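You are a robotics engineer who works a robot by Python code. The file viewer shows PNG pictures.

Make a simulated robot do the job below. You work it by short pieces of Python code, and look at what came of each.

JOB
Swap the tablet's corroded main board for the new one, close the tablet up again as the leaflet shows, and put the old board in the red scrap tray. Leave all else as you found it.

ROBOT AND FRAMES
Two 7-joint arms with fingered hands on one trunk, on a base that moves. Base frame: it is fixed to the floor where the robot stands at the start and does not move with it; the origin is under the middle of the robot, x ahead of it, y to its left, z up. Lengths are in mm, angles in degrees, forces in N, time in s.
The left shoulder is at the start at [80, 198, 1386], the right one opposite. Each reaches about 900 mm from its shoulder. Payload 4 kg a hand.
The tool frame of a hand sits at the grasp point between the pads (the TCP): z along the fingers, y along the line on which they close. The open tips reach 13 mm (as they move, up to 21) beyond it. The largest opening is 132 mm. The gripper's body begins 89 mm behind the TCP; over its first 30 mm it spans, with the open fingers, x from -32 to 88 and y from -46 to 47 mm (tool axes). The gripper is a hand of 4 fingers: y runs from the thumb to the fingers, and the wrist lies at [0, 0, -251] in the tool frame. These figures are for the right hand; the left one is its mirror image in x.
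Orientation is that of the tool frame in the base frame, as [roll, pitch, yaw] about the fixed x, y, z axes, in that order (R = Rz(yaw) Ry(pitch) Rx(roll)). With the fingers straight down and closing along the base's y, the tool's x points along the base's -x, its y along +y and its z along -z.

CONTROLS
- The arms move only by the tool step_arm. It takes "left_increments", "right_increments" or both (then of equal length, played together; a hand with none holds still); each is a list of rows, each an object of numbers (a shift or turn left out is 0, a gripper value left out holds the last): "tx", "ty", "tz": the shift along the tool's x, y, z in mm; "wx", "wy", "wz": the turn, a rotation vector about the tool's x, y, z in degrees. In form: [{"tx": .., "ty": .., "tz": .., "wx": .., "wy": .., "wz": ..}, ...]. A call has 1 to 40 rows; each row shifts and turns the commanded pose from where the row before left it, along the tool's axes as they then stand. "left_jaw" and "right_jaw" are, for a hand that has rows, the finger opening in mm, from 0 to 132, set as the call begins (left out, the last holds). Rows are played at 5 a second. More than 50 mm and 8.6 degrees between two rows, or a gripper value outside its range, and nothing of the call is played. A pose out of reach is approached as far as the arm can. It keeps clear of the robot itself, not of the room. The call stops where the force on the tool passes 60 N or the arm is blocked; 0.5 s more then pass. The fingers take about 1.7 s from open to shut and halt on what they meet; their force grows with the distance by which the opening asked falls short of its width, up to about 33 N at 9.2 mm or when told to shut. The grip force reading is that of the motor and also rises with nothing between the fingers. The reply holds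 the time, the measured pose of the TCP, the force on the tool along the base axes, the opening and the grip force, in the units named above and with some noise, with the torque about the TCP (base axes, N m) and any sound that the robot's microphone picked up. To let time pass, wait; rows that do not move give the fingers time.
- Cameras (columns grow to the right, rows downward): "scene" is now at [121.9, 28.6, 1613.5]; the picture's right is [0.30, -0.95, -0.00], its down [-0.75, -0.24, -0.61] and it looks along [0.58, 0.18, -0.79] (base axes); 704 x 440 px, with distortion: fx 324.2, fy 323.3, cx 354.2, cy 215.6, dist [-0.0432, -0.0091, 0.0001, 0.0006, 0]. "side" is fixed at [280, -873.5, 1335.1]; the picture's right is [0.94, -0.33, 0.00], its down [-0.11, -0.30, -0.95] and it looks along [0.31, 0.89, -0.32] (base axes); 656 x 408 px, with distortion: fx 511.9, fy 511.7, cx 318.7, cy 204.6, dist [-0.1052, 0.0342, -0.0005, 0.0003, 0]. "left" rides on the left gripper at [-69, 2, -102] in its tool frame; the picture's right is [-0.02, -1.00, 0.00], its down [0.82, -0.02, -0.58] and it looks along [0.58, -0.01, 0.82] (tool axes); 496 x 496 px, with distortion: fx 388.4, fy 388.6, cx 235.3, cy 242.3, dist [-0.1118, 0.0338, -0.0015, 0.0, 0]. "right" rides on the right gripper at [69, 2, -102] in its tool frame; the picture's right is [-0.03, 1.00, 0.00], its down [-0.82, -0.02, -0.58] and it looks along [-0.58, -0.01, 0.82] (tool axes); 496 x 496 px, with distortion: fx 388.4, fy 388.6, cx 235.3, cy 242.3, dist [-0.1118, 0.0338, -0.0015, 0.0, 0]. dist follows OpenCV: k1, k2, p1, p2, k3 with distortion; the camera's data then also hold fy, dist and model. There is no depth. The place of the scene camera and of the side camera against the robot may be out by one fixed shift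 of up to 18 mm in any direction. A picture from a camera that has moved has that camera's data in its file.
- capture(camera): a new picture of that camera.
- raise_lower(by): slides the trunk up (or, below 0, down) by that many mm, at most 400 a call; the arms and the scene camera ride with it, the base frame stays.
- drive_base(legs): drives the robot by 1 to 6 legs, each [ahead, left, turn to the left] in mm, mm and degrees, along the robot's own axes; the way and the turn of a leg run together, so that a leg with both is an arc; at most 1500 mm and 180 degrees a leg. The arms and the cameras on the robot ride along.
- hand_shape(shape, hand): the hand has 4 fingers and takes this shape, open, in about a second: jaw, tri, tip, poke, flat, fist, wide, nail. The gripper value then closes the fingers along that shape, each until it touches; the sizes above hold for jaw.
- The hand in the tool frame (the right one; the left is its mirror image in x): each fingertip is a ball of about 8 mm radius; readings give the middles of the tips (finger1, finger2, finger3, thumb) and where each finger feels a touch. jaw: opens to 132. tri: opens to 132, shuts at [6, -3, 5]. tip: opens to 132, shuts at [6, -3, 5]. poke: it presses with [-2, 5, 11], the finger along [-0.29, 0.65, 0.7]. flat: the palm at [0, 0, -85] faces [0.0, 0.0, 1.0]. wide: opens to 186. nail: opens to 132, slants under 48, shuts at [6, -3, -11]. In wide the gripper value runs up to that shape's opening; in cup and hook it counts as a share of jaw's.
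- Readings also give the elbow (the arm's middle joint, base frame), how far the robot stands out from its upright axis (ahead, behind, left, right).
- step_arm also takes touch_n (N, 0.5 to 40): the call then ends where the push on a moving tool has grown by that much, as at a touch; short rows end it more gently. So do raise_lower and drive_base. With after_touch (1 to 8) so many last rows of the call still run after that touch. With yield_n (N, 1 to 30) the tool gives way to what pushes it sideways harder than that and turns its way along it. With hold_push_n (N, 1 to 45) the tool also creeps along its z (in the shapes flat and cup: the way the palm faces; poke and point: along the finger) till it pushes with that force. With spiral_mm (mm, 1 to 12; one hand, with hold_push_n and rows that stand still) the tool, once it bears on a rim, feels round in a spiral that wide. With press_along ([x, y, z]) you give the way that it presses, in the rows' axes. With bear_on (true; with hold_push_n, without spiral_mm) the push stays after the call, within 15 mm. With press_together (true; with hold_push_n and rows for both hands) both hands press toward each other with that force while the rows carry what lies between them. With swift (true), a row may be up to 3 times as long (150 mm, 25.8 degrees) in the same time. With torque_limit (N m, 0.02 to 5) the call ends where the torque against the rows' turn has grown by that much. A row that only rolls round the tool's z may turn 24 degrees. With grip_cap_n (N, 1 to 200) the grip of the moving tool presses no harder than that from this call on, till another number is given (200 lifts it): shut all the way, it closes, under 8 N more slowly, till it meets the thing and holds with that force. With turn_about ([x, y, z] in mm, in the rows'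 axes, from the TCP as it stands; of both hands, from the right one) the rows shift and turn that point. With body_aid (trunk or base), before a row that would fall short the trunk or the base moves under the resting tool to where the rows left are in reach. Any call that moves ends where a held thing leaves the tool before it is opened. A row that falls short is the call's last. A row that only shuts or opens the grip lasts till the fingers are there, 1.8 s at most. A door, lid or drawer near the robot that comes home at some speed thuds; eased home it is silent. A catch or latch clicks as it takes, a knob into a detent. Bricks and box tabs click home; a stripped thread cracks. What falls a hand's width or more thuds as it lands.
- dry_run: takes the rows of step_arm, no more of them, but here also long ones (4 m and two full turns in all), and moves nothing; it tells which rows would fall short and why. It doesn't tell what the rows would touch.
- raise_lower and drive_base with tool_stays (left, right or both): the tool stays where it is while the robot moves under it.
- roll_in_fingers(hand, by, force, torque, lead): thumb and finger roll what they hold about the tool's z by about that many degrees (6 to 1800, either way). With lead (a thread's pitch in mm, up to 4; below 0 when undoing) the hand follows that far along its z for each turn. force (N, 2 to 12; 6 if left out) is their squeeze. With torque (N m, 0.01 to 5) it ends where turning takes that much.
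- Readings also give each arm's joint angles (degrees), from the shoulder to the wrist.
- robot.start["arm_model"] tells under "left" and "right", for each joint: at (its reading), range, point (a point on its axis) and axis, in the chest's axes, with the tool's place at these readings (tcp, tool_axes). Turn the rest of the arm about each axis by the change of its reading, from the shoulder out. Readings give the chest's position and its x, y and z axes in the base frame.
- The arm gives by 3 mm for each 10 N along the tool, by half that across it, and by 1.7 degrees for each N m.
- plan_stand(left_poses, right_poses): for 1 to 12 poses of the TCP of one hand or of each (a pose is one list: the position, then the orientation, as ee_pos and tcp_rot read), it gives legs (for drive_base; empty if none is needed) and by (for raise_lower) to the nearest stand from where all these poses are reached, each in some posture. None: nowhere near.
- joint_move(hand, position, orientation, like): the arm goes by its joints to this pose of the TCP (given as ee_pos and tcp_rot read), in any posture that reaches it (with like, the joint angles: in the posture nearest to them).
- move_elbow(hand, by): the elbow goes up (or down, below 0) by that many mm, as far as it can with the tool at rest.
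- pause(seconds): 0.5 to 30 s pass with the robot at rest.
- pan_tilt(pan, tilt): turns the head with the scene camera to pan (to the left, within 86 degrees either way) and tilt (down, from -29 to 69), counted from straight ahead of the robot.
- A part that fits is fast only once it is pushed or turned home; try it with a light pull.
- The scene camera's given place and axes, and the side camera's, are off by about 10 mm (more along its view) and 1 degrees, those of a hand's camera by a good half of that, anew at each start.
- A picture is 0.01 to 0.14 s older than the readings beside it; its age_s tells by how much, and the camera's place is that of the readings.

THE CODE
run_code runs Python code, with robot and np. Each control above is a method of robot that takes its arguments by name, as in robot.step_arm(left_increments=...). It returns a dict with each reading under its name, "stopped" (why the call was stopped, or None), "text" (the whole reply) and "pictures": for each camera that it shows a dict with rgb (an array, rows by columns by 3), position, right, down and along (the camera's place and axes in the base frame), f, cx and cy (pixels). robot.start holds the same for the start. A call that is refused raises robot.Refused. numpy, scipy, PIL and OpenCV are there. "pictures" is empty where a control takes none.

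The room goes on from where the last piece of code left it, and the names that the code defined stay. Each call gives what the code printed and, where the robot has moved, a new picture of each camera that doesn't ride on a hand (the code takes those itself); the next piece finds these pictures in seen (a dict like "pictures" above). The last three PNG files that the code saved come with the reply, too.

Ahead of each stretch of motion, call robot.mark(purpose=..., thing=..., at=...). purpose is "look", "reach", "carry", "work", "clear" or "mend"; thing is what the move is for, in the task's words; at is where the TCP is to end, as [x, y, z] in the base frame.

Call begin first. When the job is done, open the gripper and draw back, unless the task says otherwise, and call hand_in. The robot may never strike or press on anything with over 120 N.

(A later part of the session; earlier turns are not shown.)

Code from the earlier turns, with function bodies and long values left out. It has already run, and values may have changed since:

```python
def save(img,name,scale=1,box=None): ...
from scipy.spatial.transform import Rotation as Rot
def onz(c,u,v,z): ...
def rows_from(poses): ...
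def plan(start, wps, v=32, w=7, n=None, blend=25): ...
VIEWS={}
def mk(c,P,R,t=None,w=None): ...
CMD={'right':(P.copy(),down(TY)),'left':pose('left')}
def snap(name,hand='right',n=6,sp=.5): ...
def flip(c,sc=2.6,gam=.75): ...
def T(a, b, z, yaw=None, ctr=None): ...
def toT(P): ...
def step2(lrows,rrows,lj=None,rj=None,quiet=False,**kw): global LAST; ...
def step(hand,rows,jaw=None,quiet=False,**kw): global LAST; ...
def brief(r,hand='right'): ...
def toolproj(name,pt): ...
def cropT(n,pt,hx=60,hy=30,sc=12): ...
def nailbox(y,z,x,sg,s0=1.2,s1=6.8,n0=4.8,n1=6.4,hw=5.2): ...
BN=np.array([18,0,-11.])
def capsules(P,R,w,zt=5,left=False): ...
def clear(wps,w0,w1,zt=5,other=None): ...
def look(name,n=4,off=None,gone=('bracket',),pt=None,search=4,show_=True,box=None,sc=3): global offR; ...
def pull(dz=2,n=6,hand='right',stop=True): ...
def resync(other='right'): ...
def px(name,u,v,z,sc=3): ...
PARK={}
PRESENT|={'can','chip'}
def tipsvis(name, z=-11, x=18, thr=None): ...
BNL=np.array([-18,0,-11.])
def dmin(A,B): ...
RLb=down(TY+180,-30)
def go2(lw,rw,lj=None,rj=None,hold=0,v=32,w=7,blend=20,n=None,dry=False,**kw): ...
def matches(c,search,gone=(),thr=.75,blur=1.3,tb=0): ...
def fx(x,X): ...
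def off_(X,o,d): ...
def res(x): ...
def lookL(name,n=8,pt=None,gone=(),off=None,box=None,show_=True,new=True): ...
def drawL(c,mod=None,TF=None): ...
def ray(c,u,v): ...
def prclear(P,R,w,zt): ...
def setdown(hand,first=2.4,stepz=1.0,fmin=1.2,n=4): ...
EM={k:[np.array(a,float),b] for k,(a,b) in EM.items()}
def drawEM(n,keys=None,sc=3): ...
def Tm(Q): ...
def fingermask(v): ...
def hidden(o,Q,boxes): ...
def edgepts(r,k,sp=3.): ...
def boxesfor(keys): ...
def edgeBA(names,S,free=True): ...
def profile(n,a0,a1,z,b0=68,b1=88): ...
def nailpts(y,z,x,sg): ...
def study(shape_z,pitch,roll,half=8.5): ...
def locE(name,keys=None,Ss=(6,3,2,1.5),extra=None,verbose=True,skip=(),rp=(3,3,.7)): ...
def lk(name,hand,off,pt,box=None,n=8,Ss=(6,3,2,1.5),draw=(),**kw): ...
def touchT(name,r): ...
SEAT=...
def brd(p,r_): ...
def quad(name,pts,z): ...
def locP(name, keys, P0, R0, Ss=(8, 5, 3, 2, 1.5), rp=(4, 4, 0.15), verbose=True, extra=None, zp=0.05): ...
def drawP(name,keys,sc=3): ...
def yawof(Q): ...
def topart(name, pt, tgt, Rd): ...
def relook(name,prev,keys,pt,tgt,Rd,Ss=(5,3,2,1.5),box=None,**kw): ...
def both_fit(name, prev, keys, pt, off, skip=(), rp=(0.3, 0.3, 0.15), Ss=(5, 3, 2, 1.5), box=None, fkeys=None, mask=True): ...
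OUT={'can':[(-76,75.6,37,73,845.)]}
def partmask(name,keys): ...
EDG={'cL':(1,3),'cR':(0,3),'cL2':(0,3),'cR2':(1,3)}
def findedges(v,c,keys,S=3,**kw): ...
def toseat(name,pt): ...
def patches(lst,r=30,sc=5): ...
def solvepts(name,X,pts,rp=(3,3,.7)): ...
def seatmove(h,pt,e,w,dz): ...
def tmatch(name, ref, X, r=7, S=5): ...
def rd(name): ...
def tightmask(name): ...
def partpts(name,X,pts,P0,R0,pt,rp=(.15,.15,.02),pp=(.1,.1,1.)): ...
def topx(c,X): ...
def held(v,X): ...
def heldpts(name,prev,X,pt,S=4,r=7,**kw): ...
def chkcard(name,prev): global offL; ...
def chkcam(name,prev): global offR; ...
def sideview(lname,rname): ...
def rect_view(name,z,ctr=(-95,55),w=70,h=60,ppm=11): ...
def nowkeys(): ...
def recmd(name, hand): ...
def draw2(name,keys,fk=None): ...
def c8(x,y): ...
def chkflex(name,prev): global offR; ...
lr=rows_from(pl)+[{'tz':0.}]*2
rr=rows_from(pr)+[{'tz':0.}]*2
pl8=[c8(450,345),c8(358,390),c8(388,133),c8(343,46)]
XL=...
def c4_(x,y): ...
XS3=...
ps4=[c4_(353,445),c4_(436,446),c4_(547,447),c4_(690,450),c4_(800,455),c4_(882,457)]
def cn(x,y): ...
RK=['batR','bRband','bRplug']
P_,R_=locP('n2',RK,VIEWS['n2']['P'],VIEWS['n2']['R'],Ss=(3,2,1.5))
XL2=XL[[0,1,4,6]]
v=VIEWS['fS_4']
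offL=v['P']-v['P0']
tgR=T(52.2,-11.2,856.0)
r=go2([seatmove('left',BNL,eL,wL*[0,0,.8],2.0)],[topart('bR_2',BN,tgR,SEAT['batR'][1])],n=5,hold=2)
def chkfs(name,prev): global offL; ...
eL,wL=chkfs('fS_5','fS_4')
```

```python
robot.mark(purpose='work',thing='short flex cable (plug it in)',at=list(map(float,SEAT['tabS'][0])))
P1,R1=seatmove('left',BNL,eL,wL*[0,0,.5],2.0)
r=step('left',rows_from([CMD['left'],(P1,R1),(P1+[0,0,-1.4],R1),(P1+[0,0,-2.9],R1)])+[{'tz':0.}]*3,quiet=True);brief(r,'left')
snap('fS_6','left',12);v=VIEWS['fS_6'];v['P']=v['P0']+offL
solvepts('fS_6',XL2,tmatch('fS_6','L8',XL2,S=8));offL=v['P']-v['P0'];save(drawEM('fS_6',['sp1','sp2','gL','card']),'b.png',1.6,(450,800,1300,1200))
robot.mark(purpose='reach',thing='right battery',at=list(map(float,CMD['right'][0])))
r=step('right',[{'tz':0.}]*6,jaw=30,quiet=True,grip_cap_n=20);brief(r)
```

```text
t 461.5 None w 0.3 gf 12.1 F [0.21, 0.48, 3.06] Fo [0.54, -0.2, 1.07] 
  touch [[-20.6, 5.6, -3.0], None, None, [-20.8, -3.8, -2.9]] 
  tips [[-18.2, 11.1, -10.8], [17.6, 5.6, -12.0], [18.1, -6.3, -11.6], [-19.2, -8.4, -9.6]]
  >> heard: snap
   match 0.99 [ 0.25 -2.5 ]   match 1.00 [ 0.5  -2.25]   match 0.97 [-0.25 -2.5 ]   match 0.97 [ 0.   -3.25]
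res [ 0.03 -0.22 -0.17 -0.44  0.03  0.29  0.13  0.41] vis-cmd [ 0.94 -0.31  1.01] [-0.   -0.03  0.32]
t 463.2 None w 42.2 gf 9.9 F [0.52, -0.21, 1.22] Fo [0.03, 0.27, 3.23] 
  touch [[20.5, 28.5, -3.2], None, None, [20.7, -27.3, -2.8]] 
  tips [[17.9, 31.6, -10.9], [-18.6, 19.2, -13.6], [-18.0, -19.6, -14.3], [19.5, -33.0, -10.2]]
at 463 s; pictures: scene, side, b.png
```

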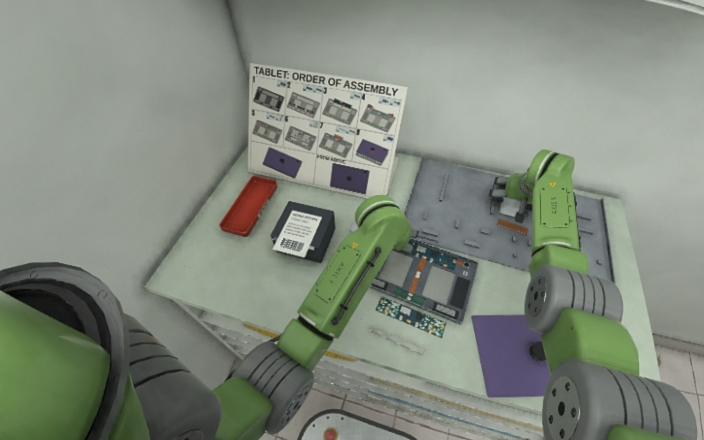

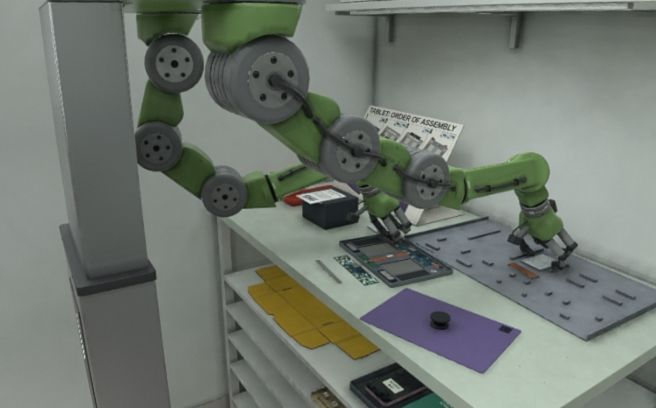

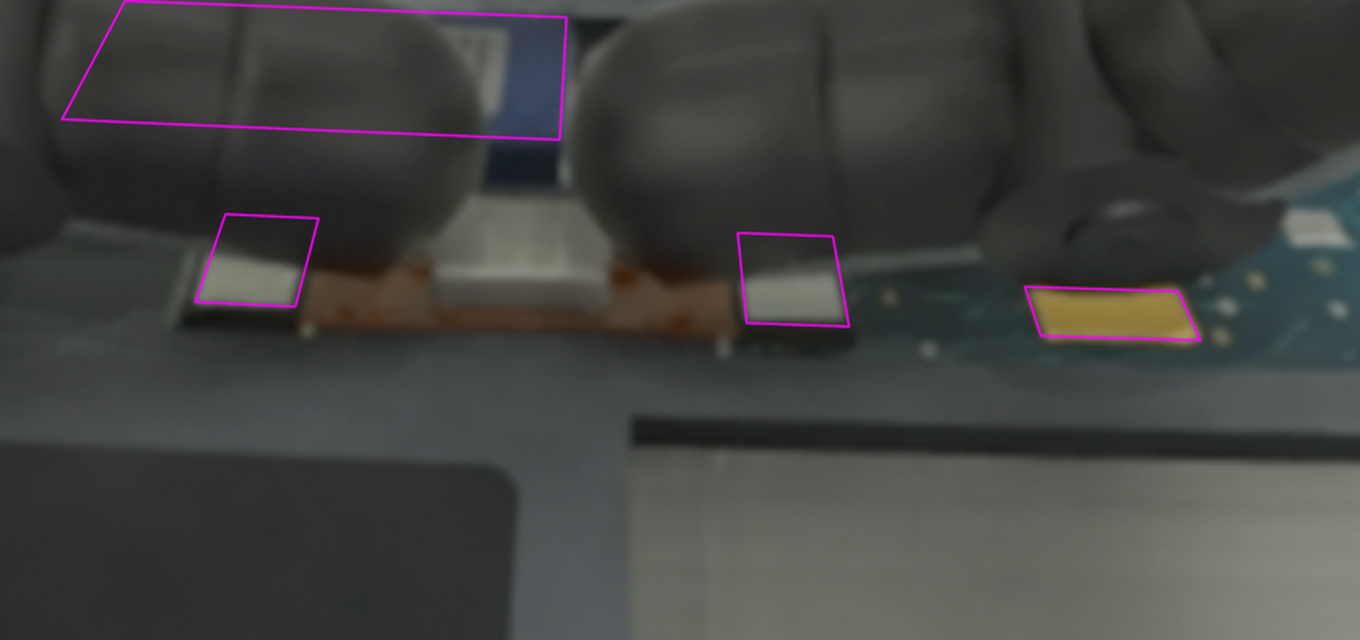

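```python
PRESENT.add('tabS')
Pl,Rl=CMD['left'];Pr,Rr=CMD['right']
robot.mark(purpose='carry',thing='right battery (right hand); left hand lets go of the short flex cable',at=list(map(float,SEAT['batR'][0])))
pr=[(Pr,Rr)]+[(Pr+[0,0,z],Rr) for z in(0,.8,2.5,5.5,10,15)]
pl=[(Pl,Rl)]+[(Pl+[0,0,z],Rl) for z in(.5,1.1,2,4,7.5,11.5)]
r=step2(rows_from(pl),rows_from(pr),8,None,quiet=True);brief(r,'left');brief(r)
snap('fS_7','left',12);v=VIEWS['fS_7'];v['P']=v['P0']+offL-[0,0,1]
solvepts('fS_7',XL2,tmatch('fS_7','L8',XL2,S=8));offL=v['P']-v['P0'];save(drawEM('fS_7',['sp1','sp2','gL','card','tabS']),'b.png',1.6,(450,800,1300,1250))
relook('bR_4','bR_3',RK,BN,tgR,SEAT['batR'][1],Ss=(8,5,3,2,1.5),box=(0,650,1488,1488),rp=(.3,.3,.15))
v=VIEWS['bR_4'];print(np.round(np.degrees(Rot.from_matrix(v['Rp']@SEAT['batR'][1].T).as_rotvec()),2))
print(VIEWS['bL_park']['w'],rd('bL_park')-rd('bL_park0'),np.round(PARK['batL'][1]@RLb.T,3))
for n_ in('L1','L2','L3','L4','L5'):print(n_,np.round(toT(VIEWS[n_]['P']+VIEWS[n_]['R']@BNL),2),VIEWS[n_]['w'])
```

```text
t 465.5 None w 7.7 gf 0.1 F [-0.3, -0.2, 0.4] Fo None 
  touch None 
  tips [[-17.6, 12.1, -10.9], [17.5, 11.6, -11.1], [17.9, -12.6, -10.4], [-18.7, -12.6, -10.4]]
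t 465.5 None w 41.2 gf 17.0 F [-0.6, -0.4, 0.1] Fo None 
  touch [[20.5, 27.8, -2.6], None, None, [19.5, -27.6, -1.5]] 
  tips [[18.0, 32.6, -10.6], [-18.0, 14.7, -14.9], [-17.2, -15.0, -15.4], [18.0, -32.3, -9.7]]
   match 0.96 [2.75 3.5 ]   match 0.99 [3.   2.75]   match 0.98 [3.25 2.75]   match 0.97 [1.25 1.5 ]
res [-0.22 -0.95 -0.11 -0.07  0.09  0.42  0.27  0.64] vis-cmd [ 1.15 -0.83 -1.04] [ 0.01 -0.02  0.31]
locP bR_4 n 34 inl 32 med 0.21 d [-10.28   0.38   2.34   1.4   -1.57   2.03] sd [0.39 0.09 0.1  0.2  0.13 0.09]
  rel [ 51.77 -21.41 857.72] yaw 2.04
[ 1.91 -1.56  2.04]
45.3 [-0.19  0.82  4.58] [[ 1. -0.  0.]
 [-0.  1.  0.]
 [-0.  0.  1.]]
L1 [-50.39  -9.73 895.79] 123.7
L2 [-53.13 -10.45 869.86] 51.6
L3 [-52.62 -11.84 856.85] 50.1
L4 [-52.8  -11.24 856.09] 40.2
L5 [-49.21 -11.72 863.76] 42.8
at 466 s; pictures: scene, side, b.png, a.png
```

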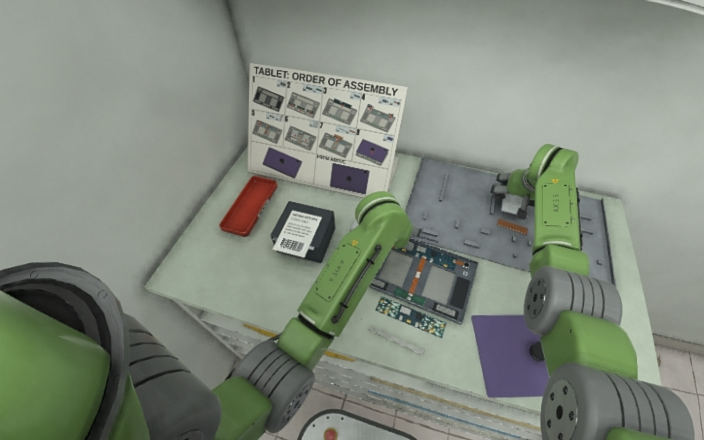

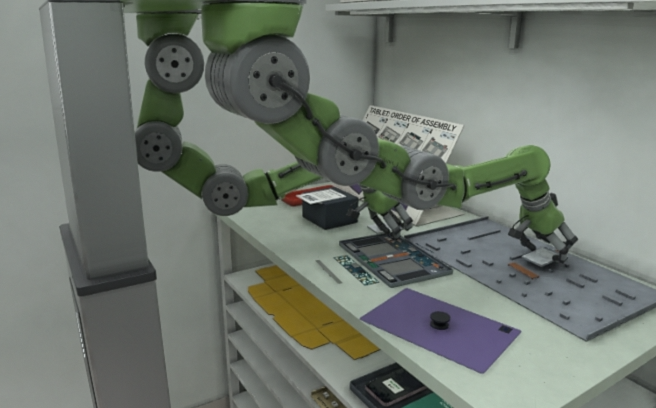

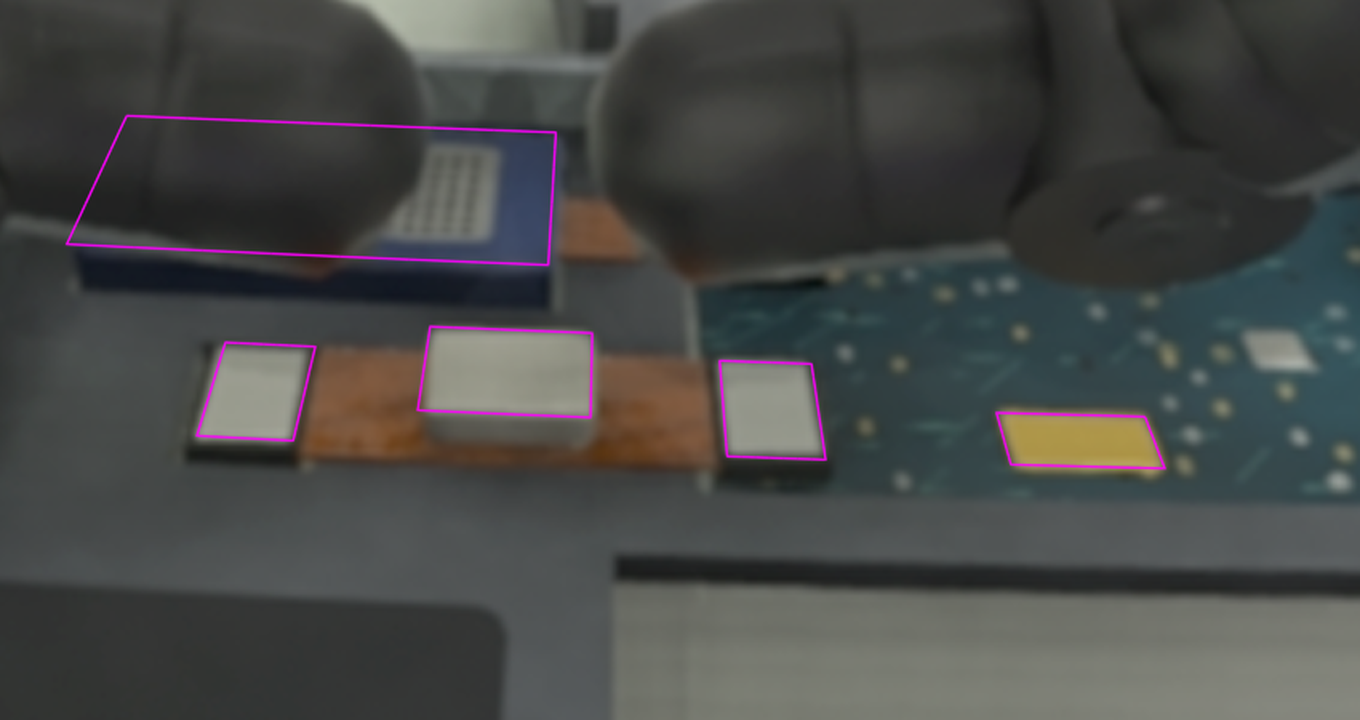

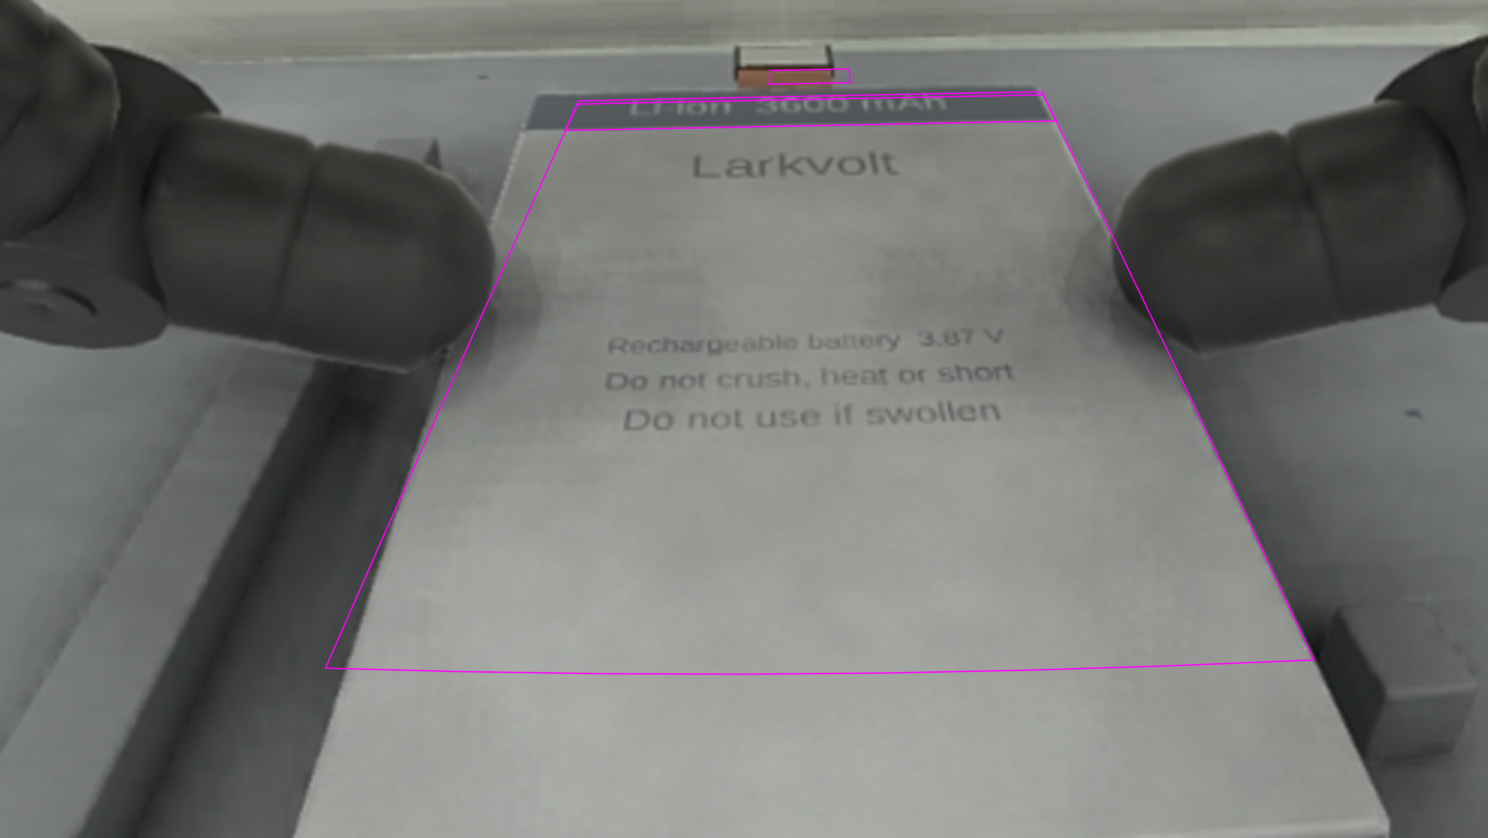

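```python
def pxp(name,u_,v_,z):
    v=VIEWS[name];return onz(mk(v,v['Pp'],v['Rp']),495-((u_+.5)/3-.5),495-((v_+.5)/3-.5),z)
pr3=[(527,795),(1058,788),(1396,1461),(746,739),(833,738),(632,1062),(985,1057)]
XR=np.array([pxp('bR_3',u_,v_,z) for (u_,v_),z in zip(pr3,(849.6,849.6,849.6,847,847,849.6,849.6))])
pr4=[(526,780),(1055,771),(1387,1473),(741,714),(828,713),(637,1070),(987,1061)]
save(patches([('bR_3',pr3),('bR_4',pr4)],r=20,sc=5),'a.png')
partpts('bR_4',XR,pr4,VIEWS['bR_3']['Pp'],VIEWS['bR_3']['Rp'],BN,rp=(.05,.05,.02),pp=(.1,.1,.1))
v=VIEWS['bR_4'];P_,R_=locP('bR_4',RK,v['Pp'],v['Rp'],Ss=(3,2,1.5),rp=(.2,.2,.15));print(np.round(toT(P_+R_@BN),2),np.round(np.degrees(Rot.from_matrix(R_@SEAT['batR'][1].T).as_rotvec()),2))
save(drawP('bR_4',RK),'b.png',1,(0,650,1488,1488))
```

```text
res [ 0.76 -0.2   0.03  0.48  0.21 -0.38 -0.09 -0.41 -0.18 -0.22 -0.68  0.41
 -0.01  0.32] rel [ 51.91 -11.34 856.44] rot a,b,z [-3.55  0.05 -0.84]
locP bR_4 n 42 inl 41 med 0.15 d [ 0.53 -0.11 -0.28  0.16 -0.08  0.02] sd [0.26 0.06 0.09 0.2  0.12 0.05]
[ 52.07 -10.83 856.13] [ 0.21  3.54 -0.75]
at 466 s; pictures: a.png, b.png
```

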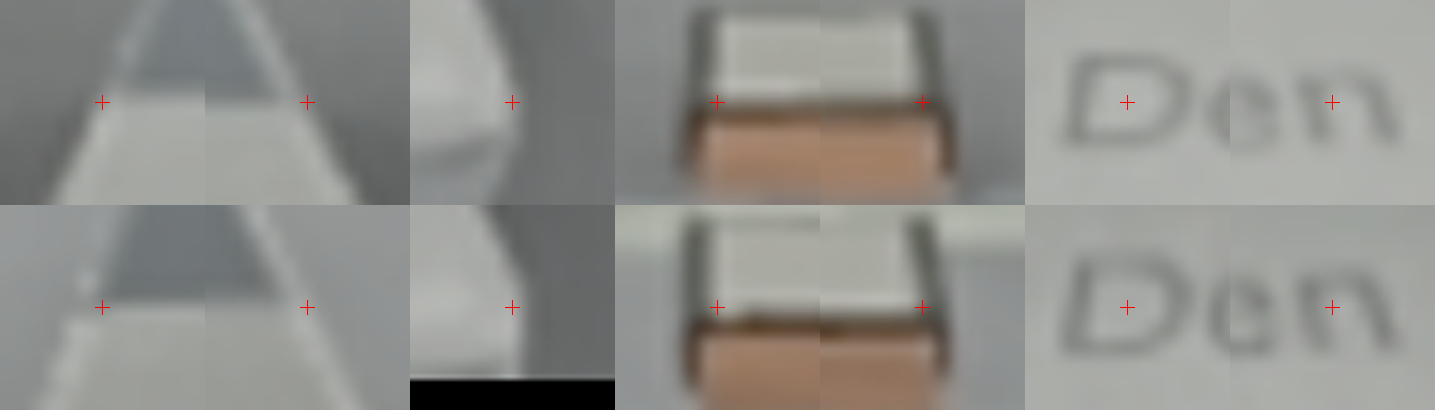

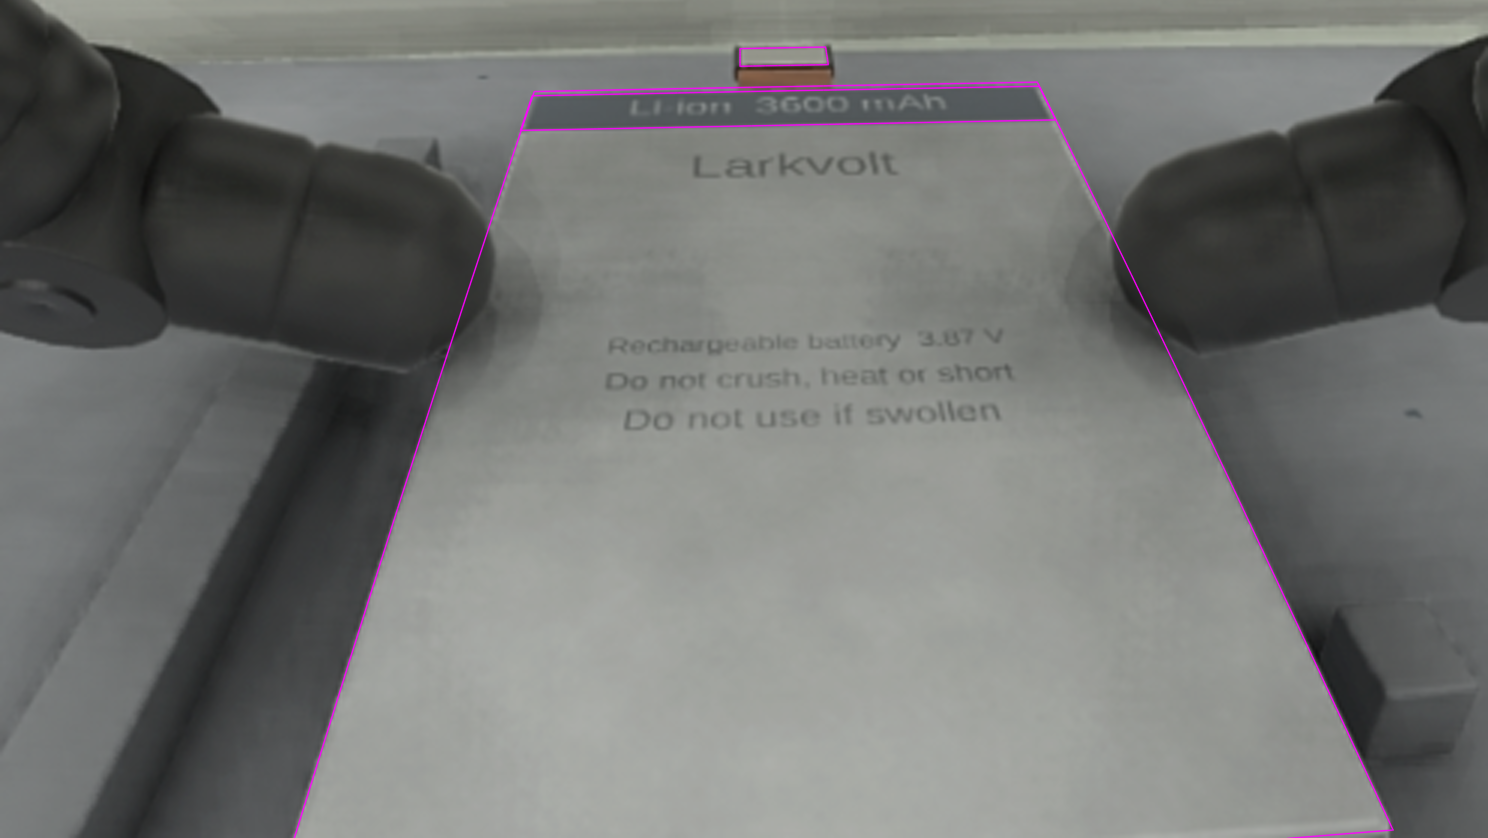

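```python
v=VIEWS['bR_4'];Pl,Rl=CMD['left'];Pr,Rr=CMD['right']
offR=np.array([-.6,-2.0,0.])
Pt=v['Pp']-offR+[0,0,8];Rt=v['Rp']
rw=[(Pr+[0,0,12],Rr),(Pt+[0,0,18],Rt),(Pt,Rt)]
Pb=recmd('bL_park0','left')
lw=[(Pl+[0,0,14],Rl),(Pb+[0,0,26],RLb),(Pb+[0,0,12],RLb)]
pr=plan(CMD['right'],rw,v=24);N=len(pr)-1;pl=plan(CMD['left'],lw,n=9,blend=20);pl+=[pl[-1]]*(N-9)
print(N,[round(prclear(a[0],a[1],51,-10)) for a in pl[:10]])
lr=rows_from(pl)+[{'tz':0.}]*2;rr=rows_from(pr)+[{'tz':0.}]*2
t=robot.dry_run(left_increments=lr,right_increments=rr)['text'];print(t[:40])
if 'every row' in t:
    r=step2(lr,rr,50.5,None,quiet=True);brief(r,'left');brief(r)
    OUT['batR']=[(24,80.2,-53.2,30.8,849.6),(45,59,30,47.5,847.2)];OUT['batL']=[(-80.6,-24.2,-53.2,31,849.4),(-59,-45,30,47.5,847.2)]
    o,eR,wR=both_fit('bR_5','bR_4',RK,BN,offR,Ss=(4,3,2,1.5),rp=(.2,.2,.15))
    snap('bL_1','left',8);save(np.hstack([flip(dict(VIEWS[n_],hand='right'),1.5) for n_ in('L2','bL_1')]),'b.png')
```

```text
18 [67, 67, 65, 50, 35, 21, 13, 13, 13, 13]
every row is in reach
left fingertips at
t 470.8 None w 49.7 gf 0.0 F [0.0, 0.33, 0.09] Fo [0.13, 0.15, -0.61] 
  touch None 
  tips [[-18.3, 32.7, -8.9], [18.1, 33.2, -8.9], [17.9, -32.5, -8.4], [-18.5, -33.8, -8.8]]
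t 470.8 None w 40.1 gf 8.7 F [0.13, 0.15, -0.61] Fo [0.0, 0.33, 0.09] 
  touch [[20.8, 27.8, -2.5], None, None, [17.4, -28.3, -2.0]] 
  tips [[18.2, 31.6, -9.7], [-18.0, 12.0, -15.1], [-18.5, -12.0, -14.3], [18.0, -32.3, -9.7]]
locP bR_5 n 56 inl 54 med 0.15 d [ 0.3   0.25 -0.   -0.56  1.62  0.4 ] sd [0.23 0.05 0.09 0.17 0.1  0.04]
locE bR_5 n 50 inl 48 med 0.21 vis-cmd [-0.39 -2.52  0.39] rot [-0.1   0.06  0.37] sd [0.08 0.09 0.08 0.07]
  to seat: a -0.68 b 0.21 z -7.70 about a -1.90 b -0.51 yaw 0.27
at 471 s; pictures: scene, side, a.png, b.png
```

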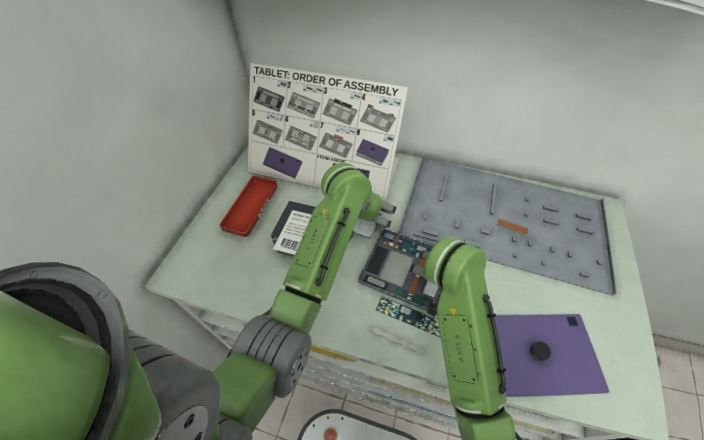

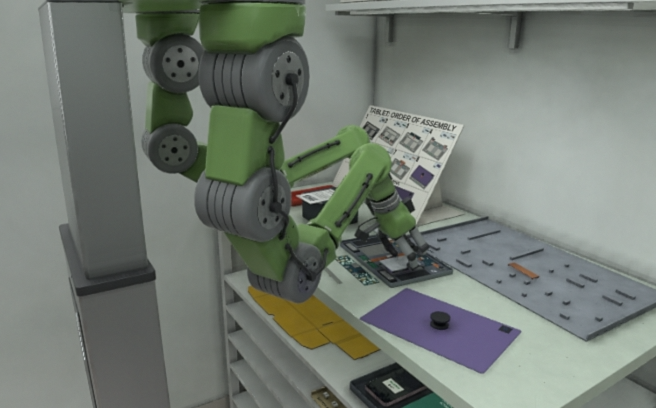

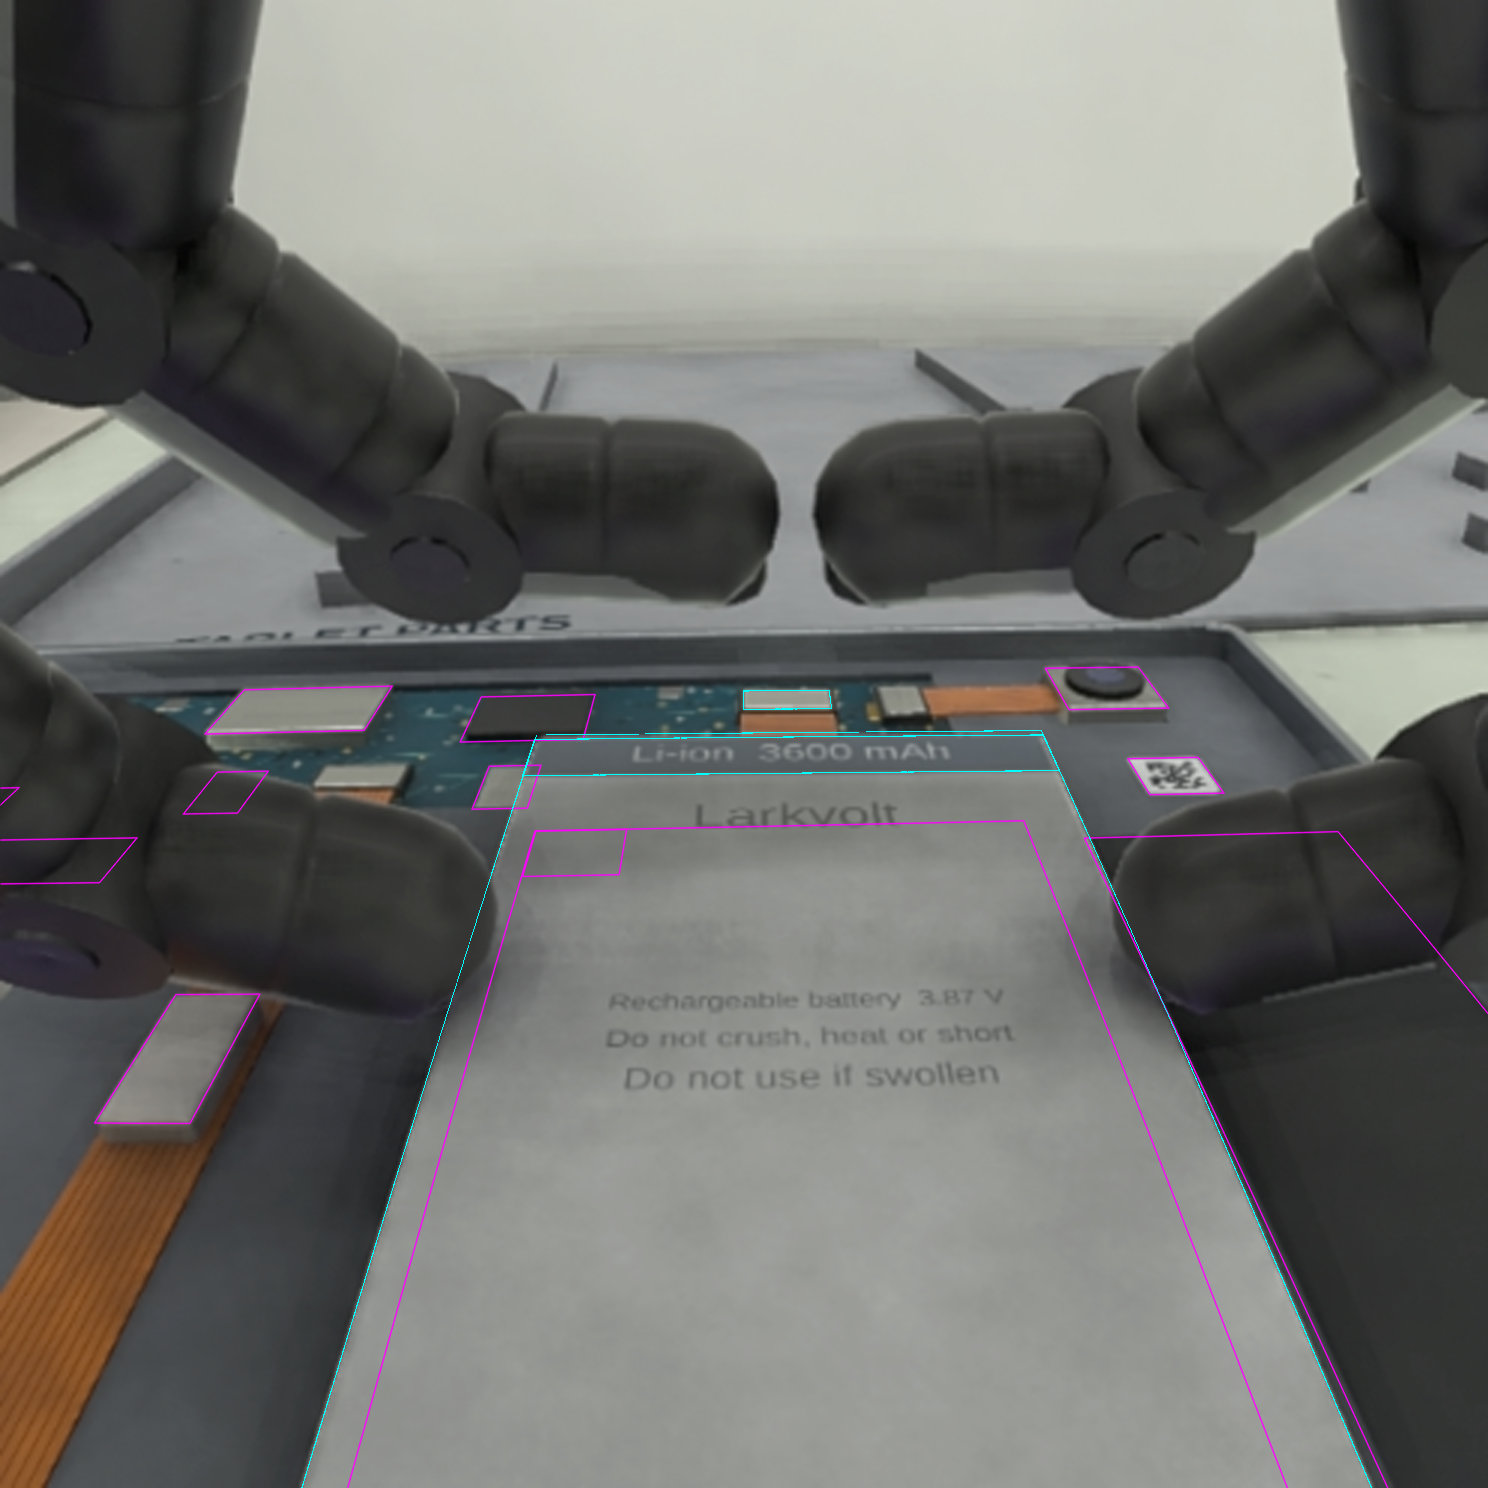

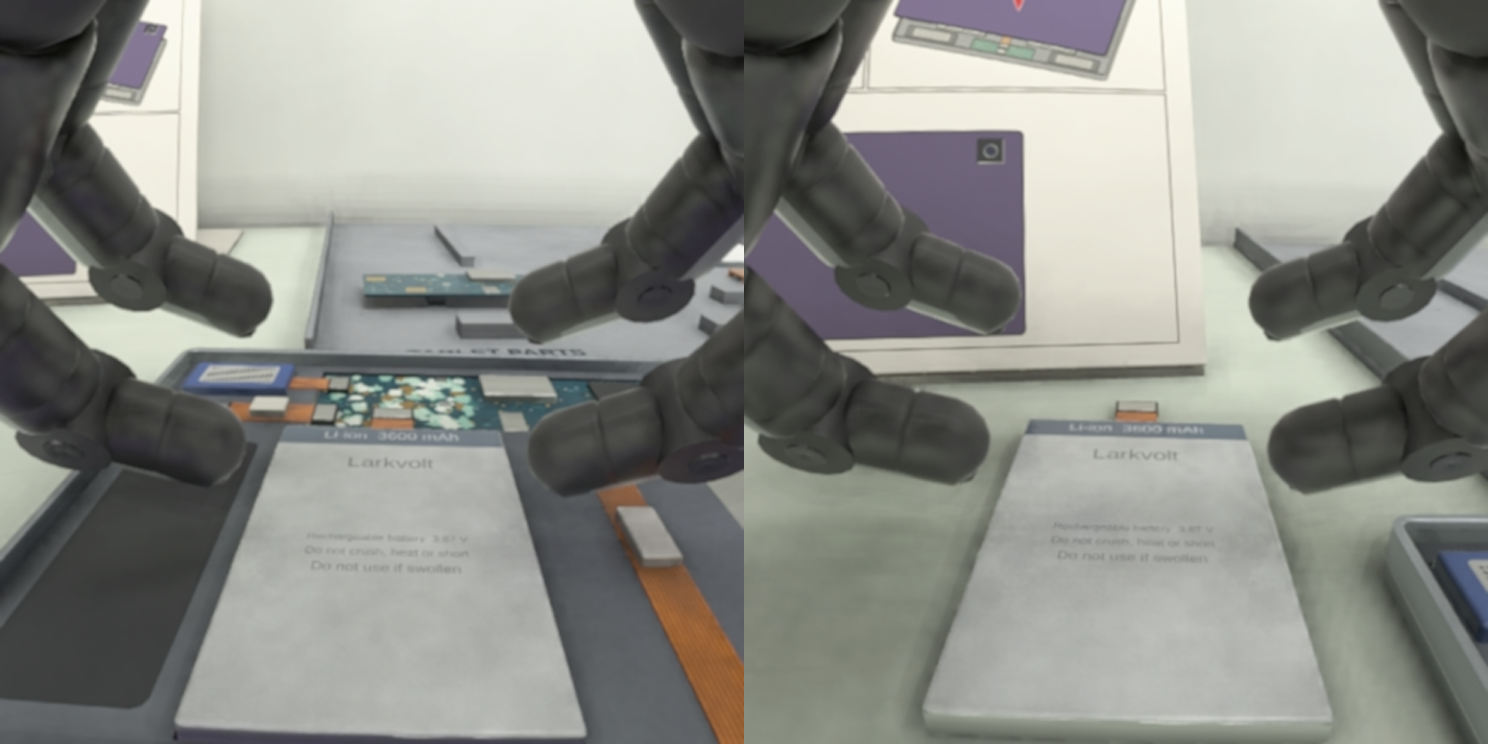

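```python
offR=o
v=VIEWS['L2'];print(np.round(toT(v['P']+v['R']@BNL),2))
locE('L2',keys=['foamL','batL','tabL','tabS','card','cardlab','can','padL'],Ss=(3,2,1.5))
EM['bLband']=[quad('L2',[cn(283,427),cn(501,431),cn(504,446),cn(277,441)],849.4),'dark'];EDG['bLband']=(2,)
EM['bLplug']=[quad('L2',[cn(374,408),cn(411,409),cn(411,418),cn(373,417)],847.),'light'];print(EM['bLband'][0],EM['bLplug'][0]);LK=['batL','bLband','bLplug']
SEAT['batL']=(VIEWS['L4']['P'].copy(),VIEWS['L4']['R'].copy())
for n_ in('L2','L3','L4'):
    P_,R_=locP(n_,LK,VIEWS[n_]['P'],VIEWS[n_]['R'],Ss=(3,2,1.5));print(np.round(toT(P_+R_@BNL),2),np.round(toT(VIEWS[n_]['P']+VIEWS[n_]['R']@BNL),2))
relook('bL_2','bL_1',LK,BNL,T(-52.6,-11.3,867.5),SEAT['batL'][1],Ss=(12,8,5,3,2,1.5),box=(0,650,1488,1488))
```

```text
[-53.13 -10.45 869.86]
locE L2 n 168 inl 129 med 0.24 vis-cmd [ 1.45 -1.25  2.29] rot [ 0.06 -0.35  0.08] sd [0.04 0.03 0.03 0.03]
[-80.62 -24.37  22.52  29.85 849.4 ] [-57.8  -47.29  40.68  46.1  847.  ]
locP L2 n 72 inl 59 med 0.19 d [ 0.1  -0.03  0.09  0.01  0.   -0.21] sd [0.07 0.05 0.07 0.07 0.05 0.05]
[-53.06 -10.2  869.84] [-53.02 -10.3  869.76]
locP L3 n 62 inl 53 med 0.25 d [ 0.34 -0.07  0.02  0.01  0.04 -0.14] sd [0.07 0.04 0.05 0.07 0.05 0.04]
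[-52.57 -11.51 856.88] [-52.62 -11.84 856.85]
locP L4 n 61 inl 52 med 0.27 d [ 0.35 -0.03 -0.03  0.02  0.03 -0.09] sd [0.07 0.04 0.05 0.07 0.04 0.04]
[-52.77 -10.89 856.07] [-52.8  -11.24 856.09]
locP bL_2 n 54 inl 49 med 0.33 d [ 0.07  0.75  0.92  0.01 -0.06 -0.59] sd [0.07 0.05 0.07 0.07 0.05 0.06]
  rel [-53.56 -11.17 868.39] yaw -0.59
at 471 s; pictures: b.png
```

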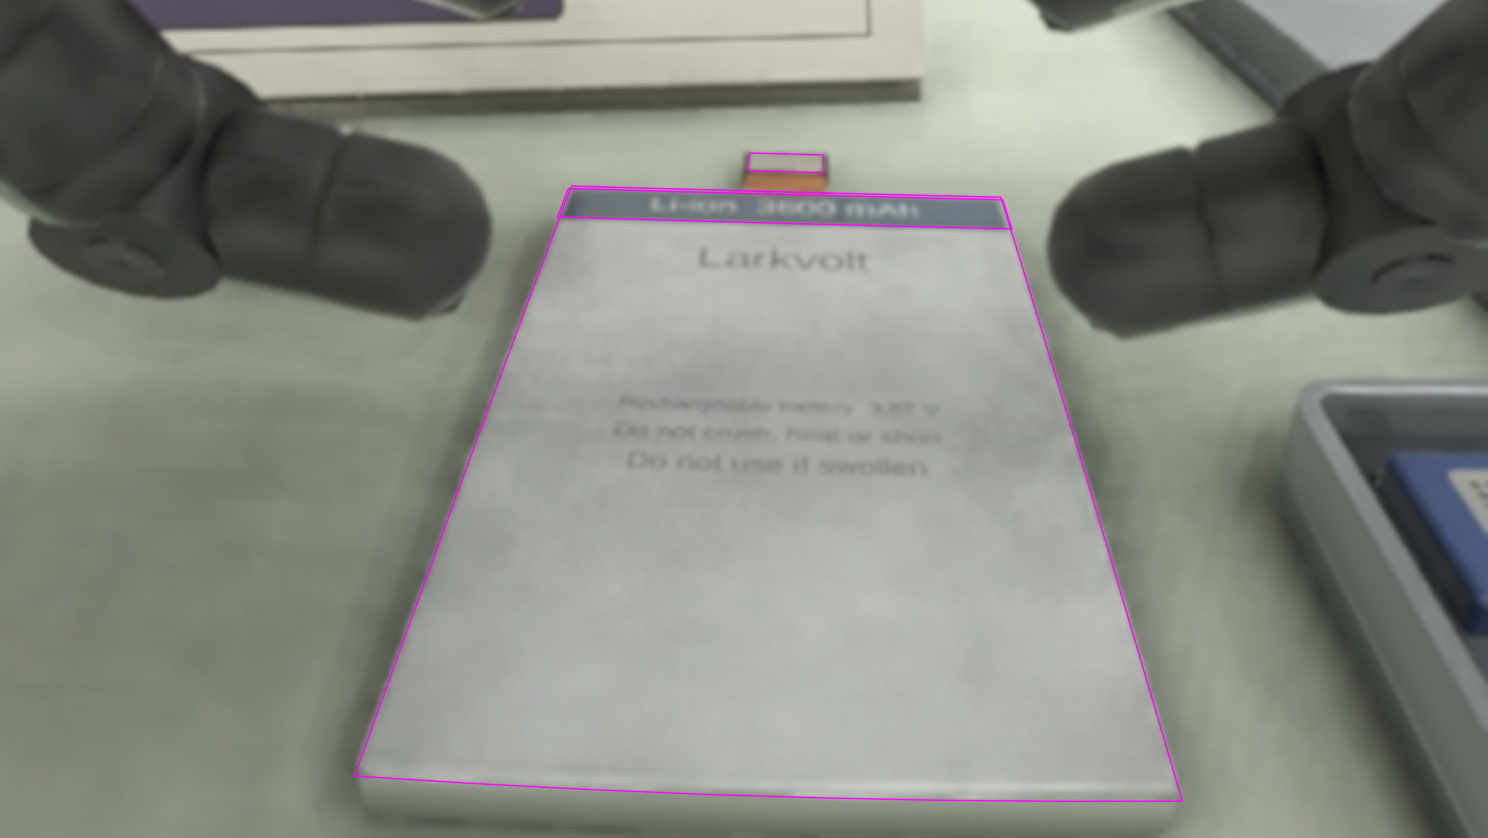

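```python
tgL=T(-52.6,-12.4,856.5)
r=go2([topart('bL_2',BNL,tgL,SEAT['batL'][1])],[seatmove('right',BN,eR,wR,3.2)],n=5,hold=2);brief(r,'left');brief(r)
o,eR,wR=both_fit('bR_6','bR_5',RK,BN,offR,Ss=(4,3,2,1.5),rp=(.2,.2,.15),box=(0,550,1488,1488));offR=o
relook('bL_3','bL_2',LK,BNL,tgL,SEAT['batL'][1],Ss=(6,4,3,2,1.5),box=(0,650,1488,1488))
```

```text
move [ -1.15  -1.05 -11.89] yaw 0.59
t 472.7 None w 49.7 gf 0.0 F [0.1, 0.38, -0.12] Fo [0.36, -0.03, -0.19] 
  touch None 
  tips [[-18.3, 32.7, -8.9], [18.1, 33.2, -8.9], [17.9, -32.5, -8.4], [-18.5, -33.8, -8.8]]
t 472.7 None w 39.0 gf 9.0 F [0.36, -0.03, -0.19] Fo [0.1, 0.38, -0.12] 
  touch [[19.8, 29.3, -2.4], None, None, [17.0, -28.0, -1.3]] 
  tips [[18.2, 31.6, -9.7], [-18.2, 9.7, -15.5], [-17.8, -10.2, -16.4], [17.8, -32.6, -9.1]]
locP bR_6 n 56 inl 53 med 0.12 d [-0.1   0.1  -0.28 -0.02  0.84 -0.17] sd [0.22 0.04 0.09 0.16 0.11 0.04]
locE bR_6 n 73 inl 69 med 0.18 vis-cmd [-1.73 -2.36  0.19] rot [-0.17  0.03 -0.26] sd [0.1  0.05 0.07 0.05]
  to seat: a 0.25 b 1.27 z -3.04 about a -0.66 b 0.31 yaw 0.22
locP bL_3 n 48 inl 42 med 0.32 d [ 0.06 -0.04  0.4   0.02 -0.08 -0.12] sd [0.07 0.05 0.06 0.07 0.05 0.05]
  rel [-52.6  -12.34 856.87] yaw -0.12
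at 473 s; pictures: scene, side, a.png, b.png
```

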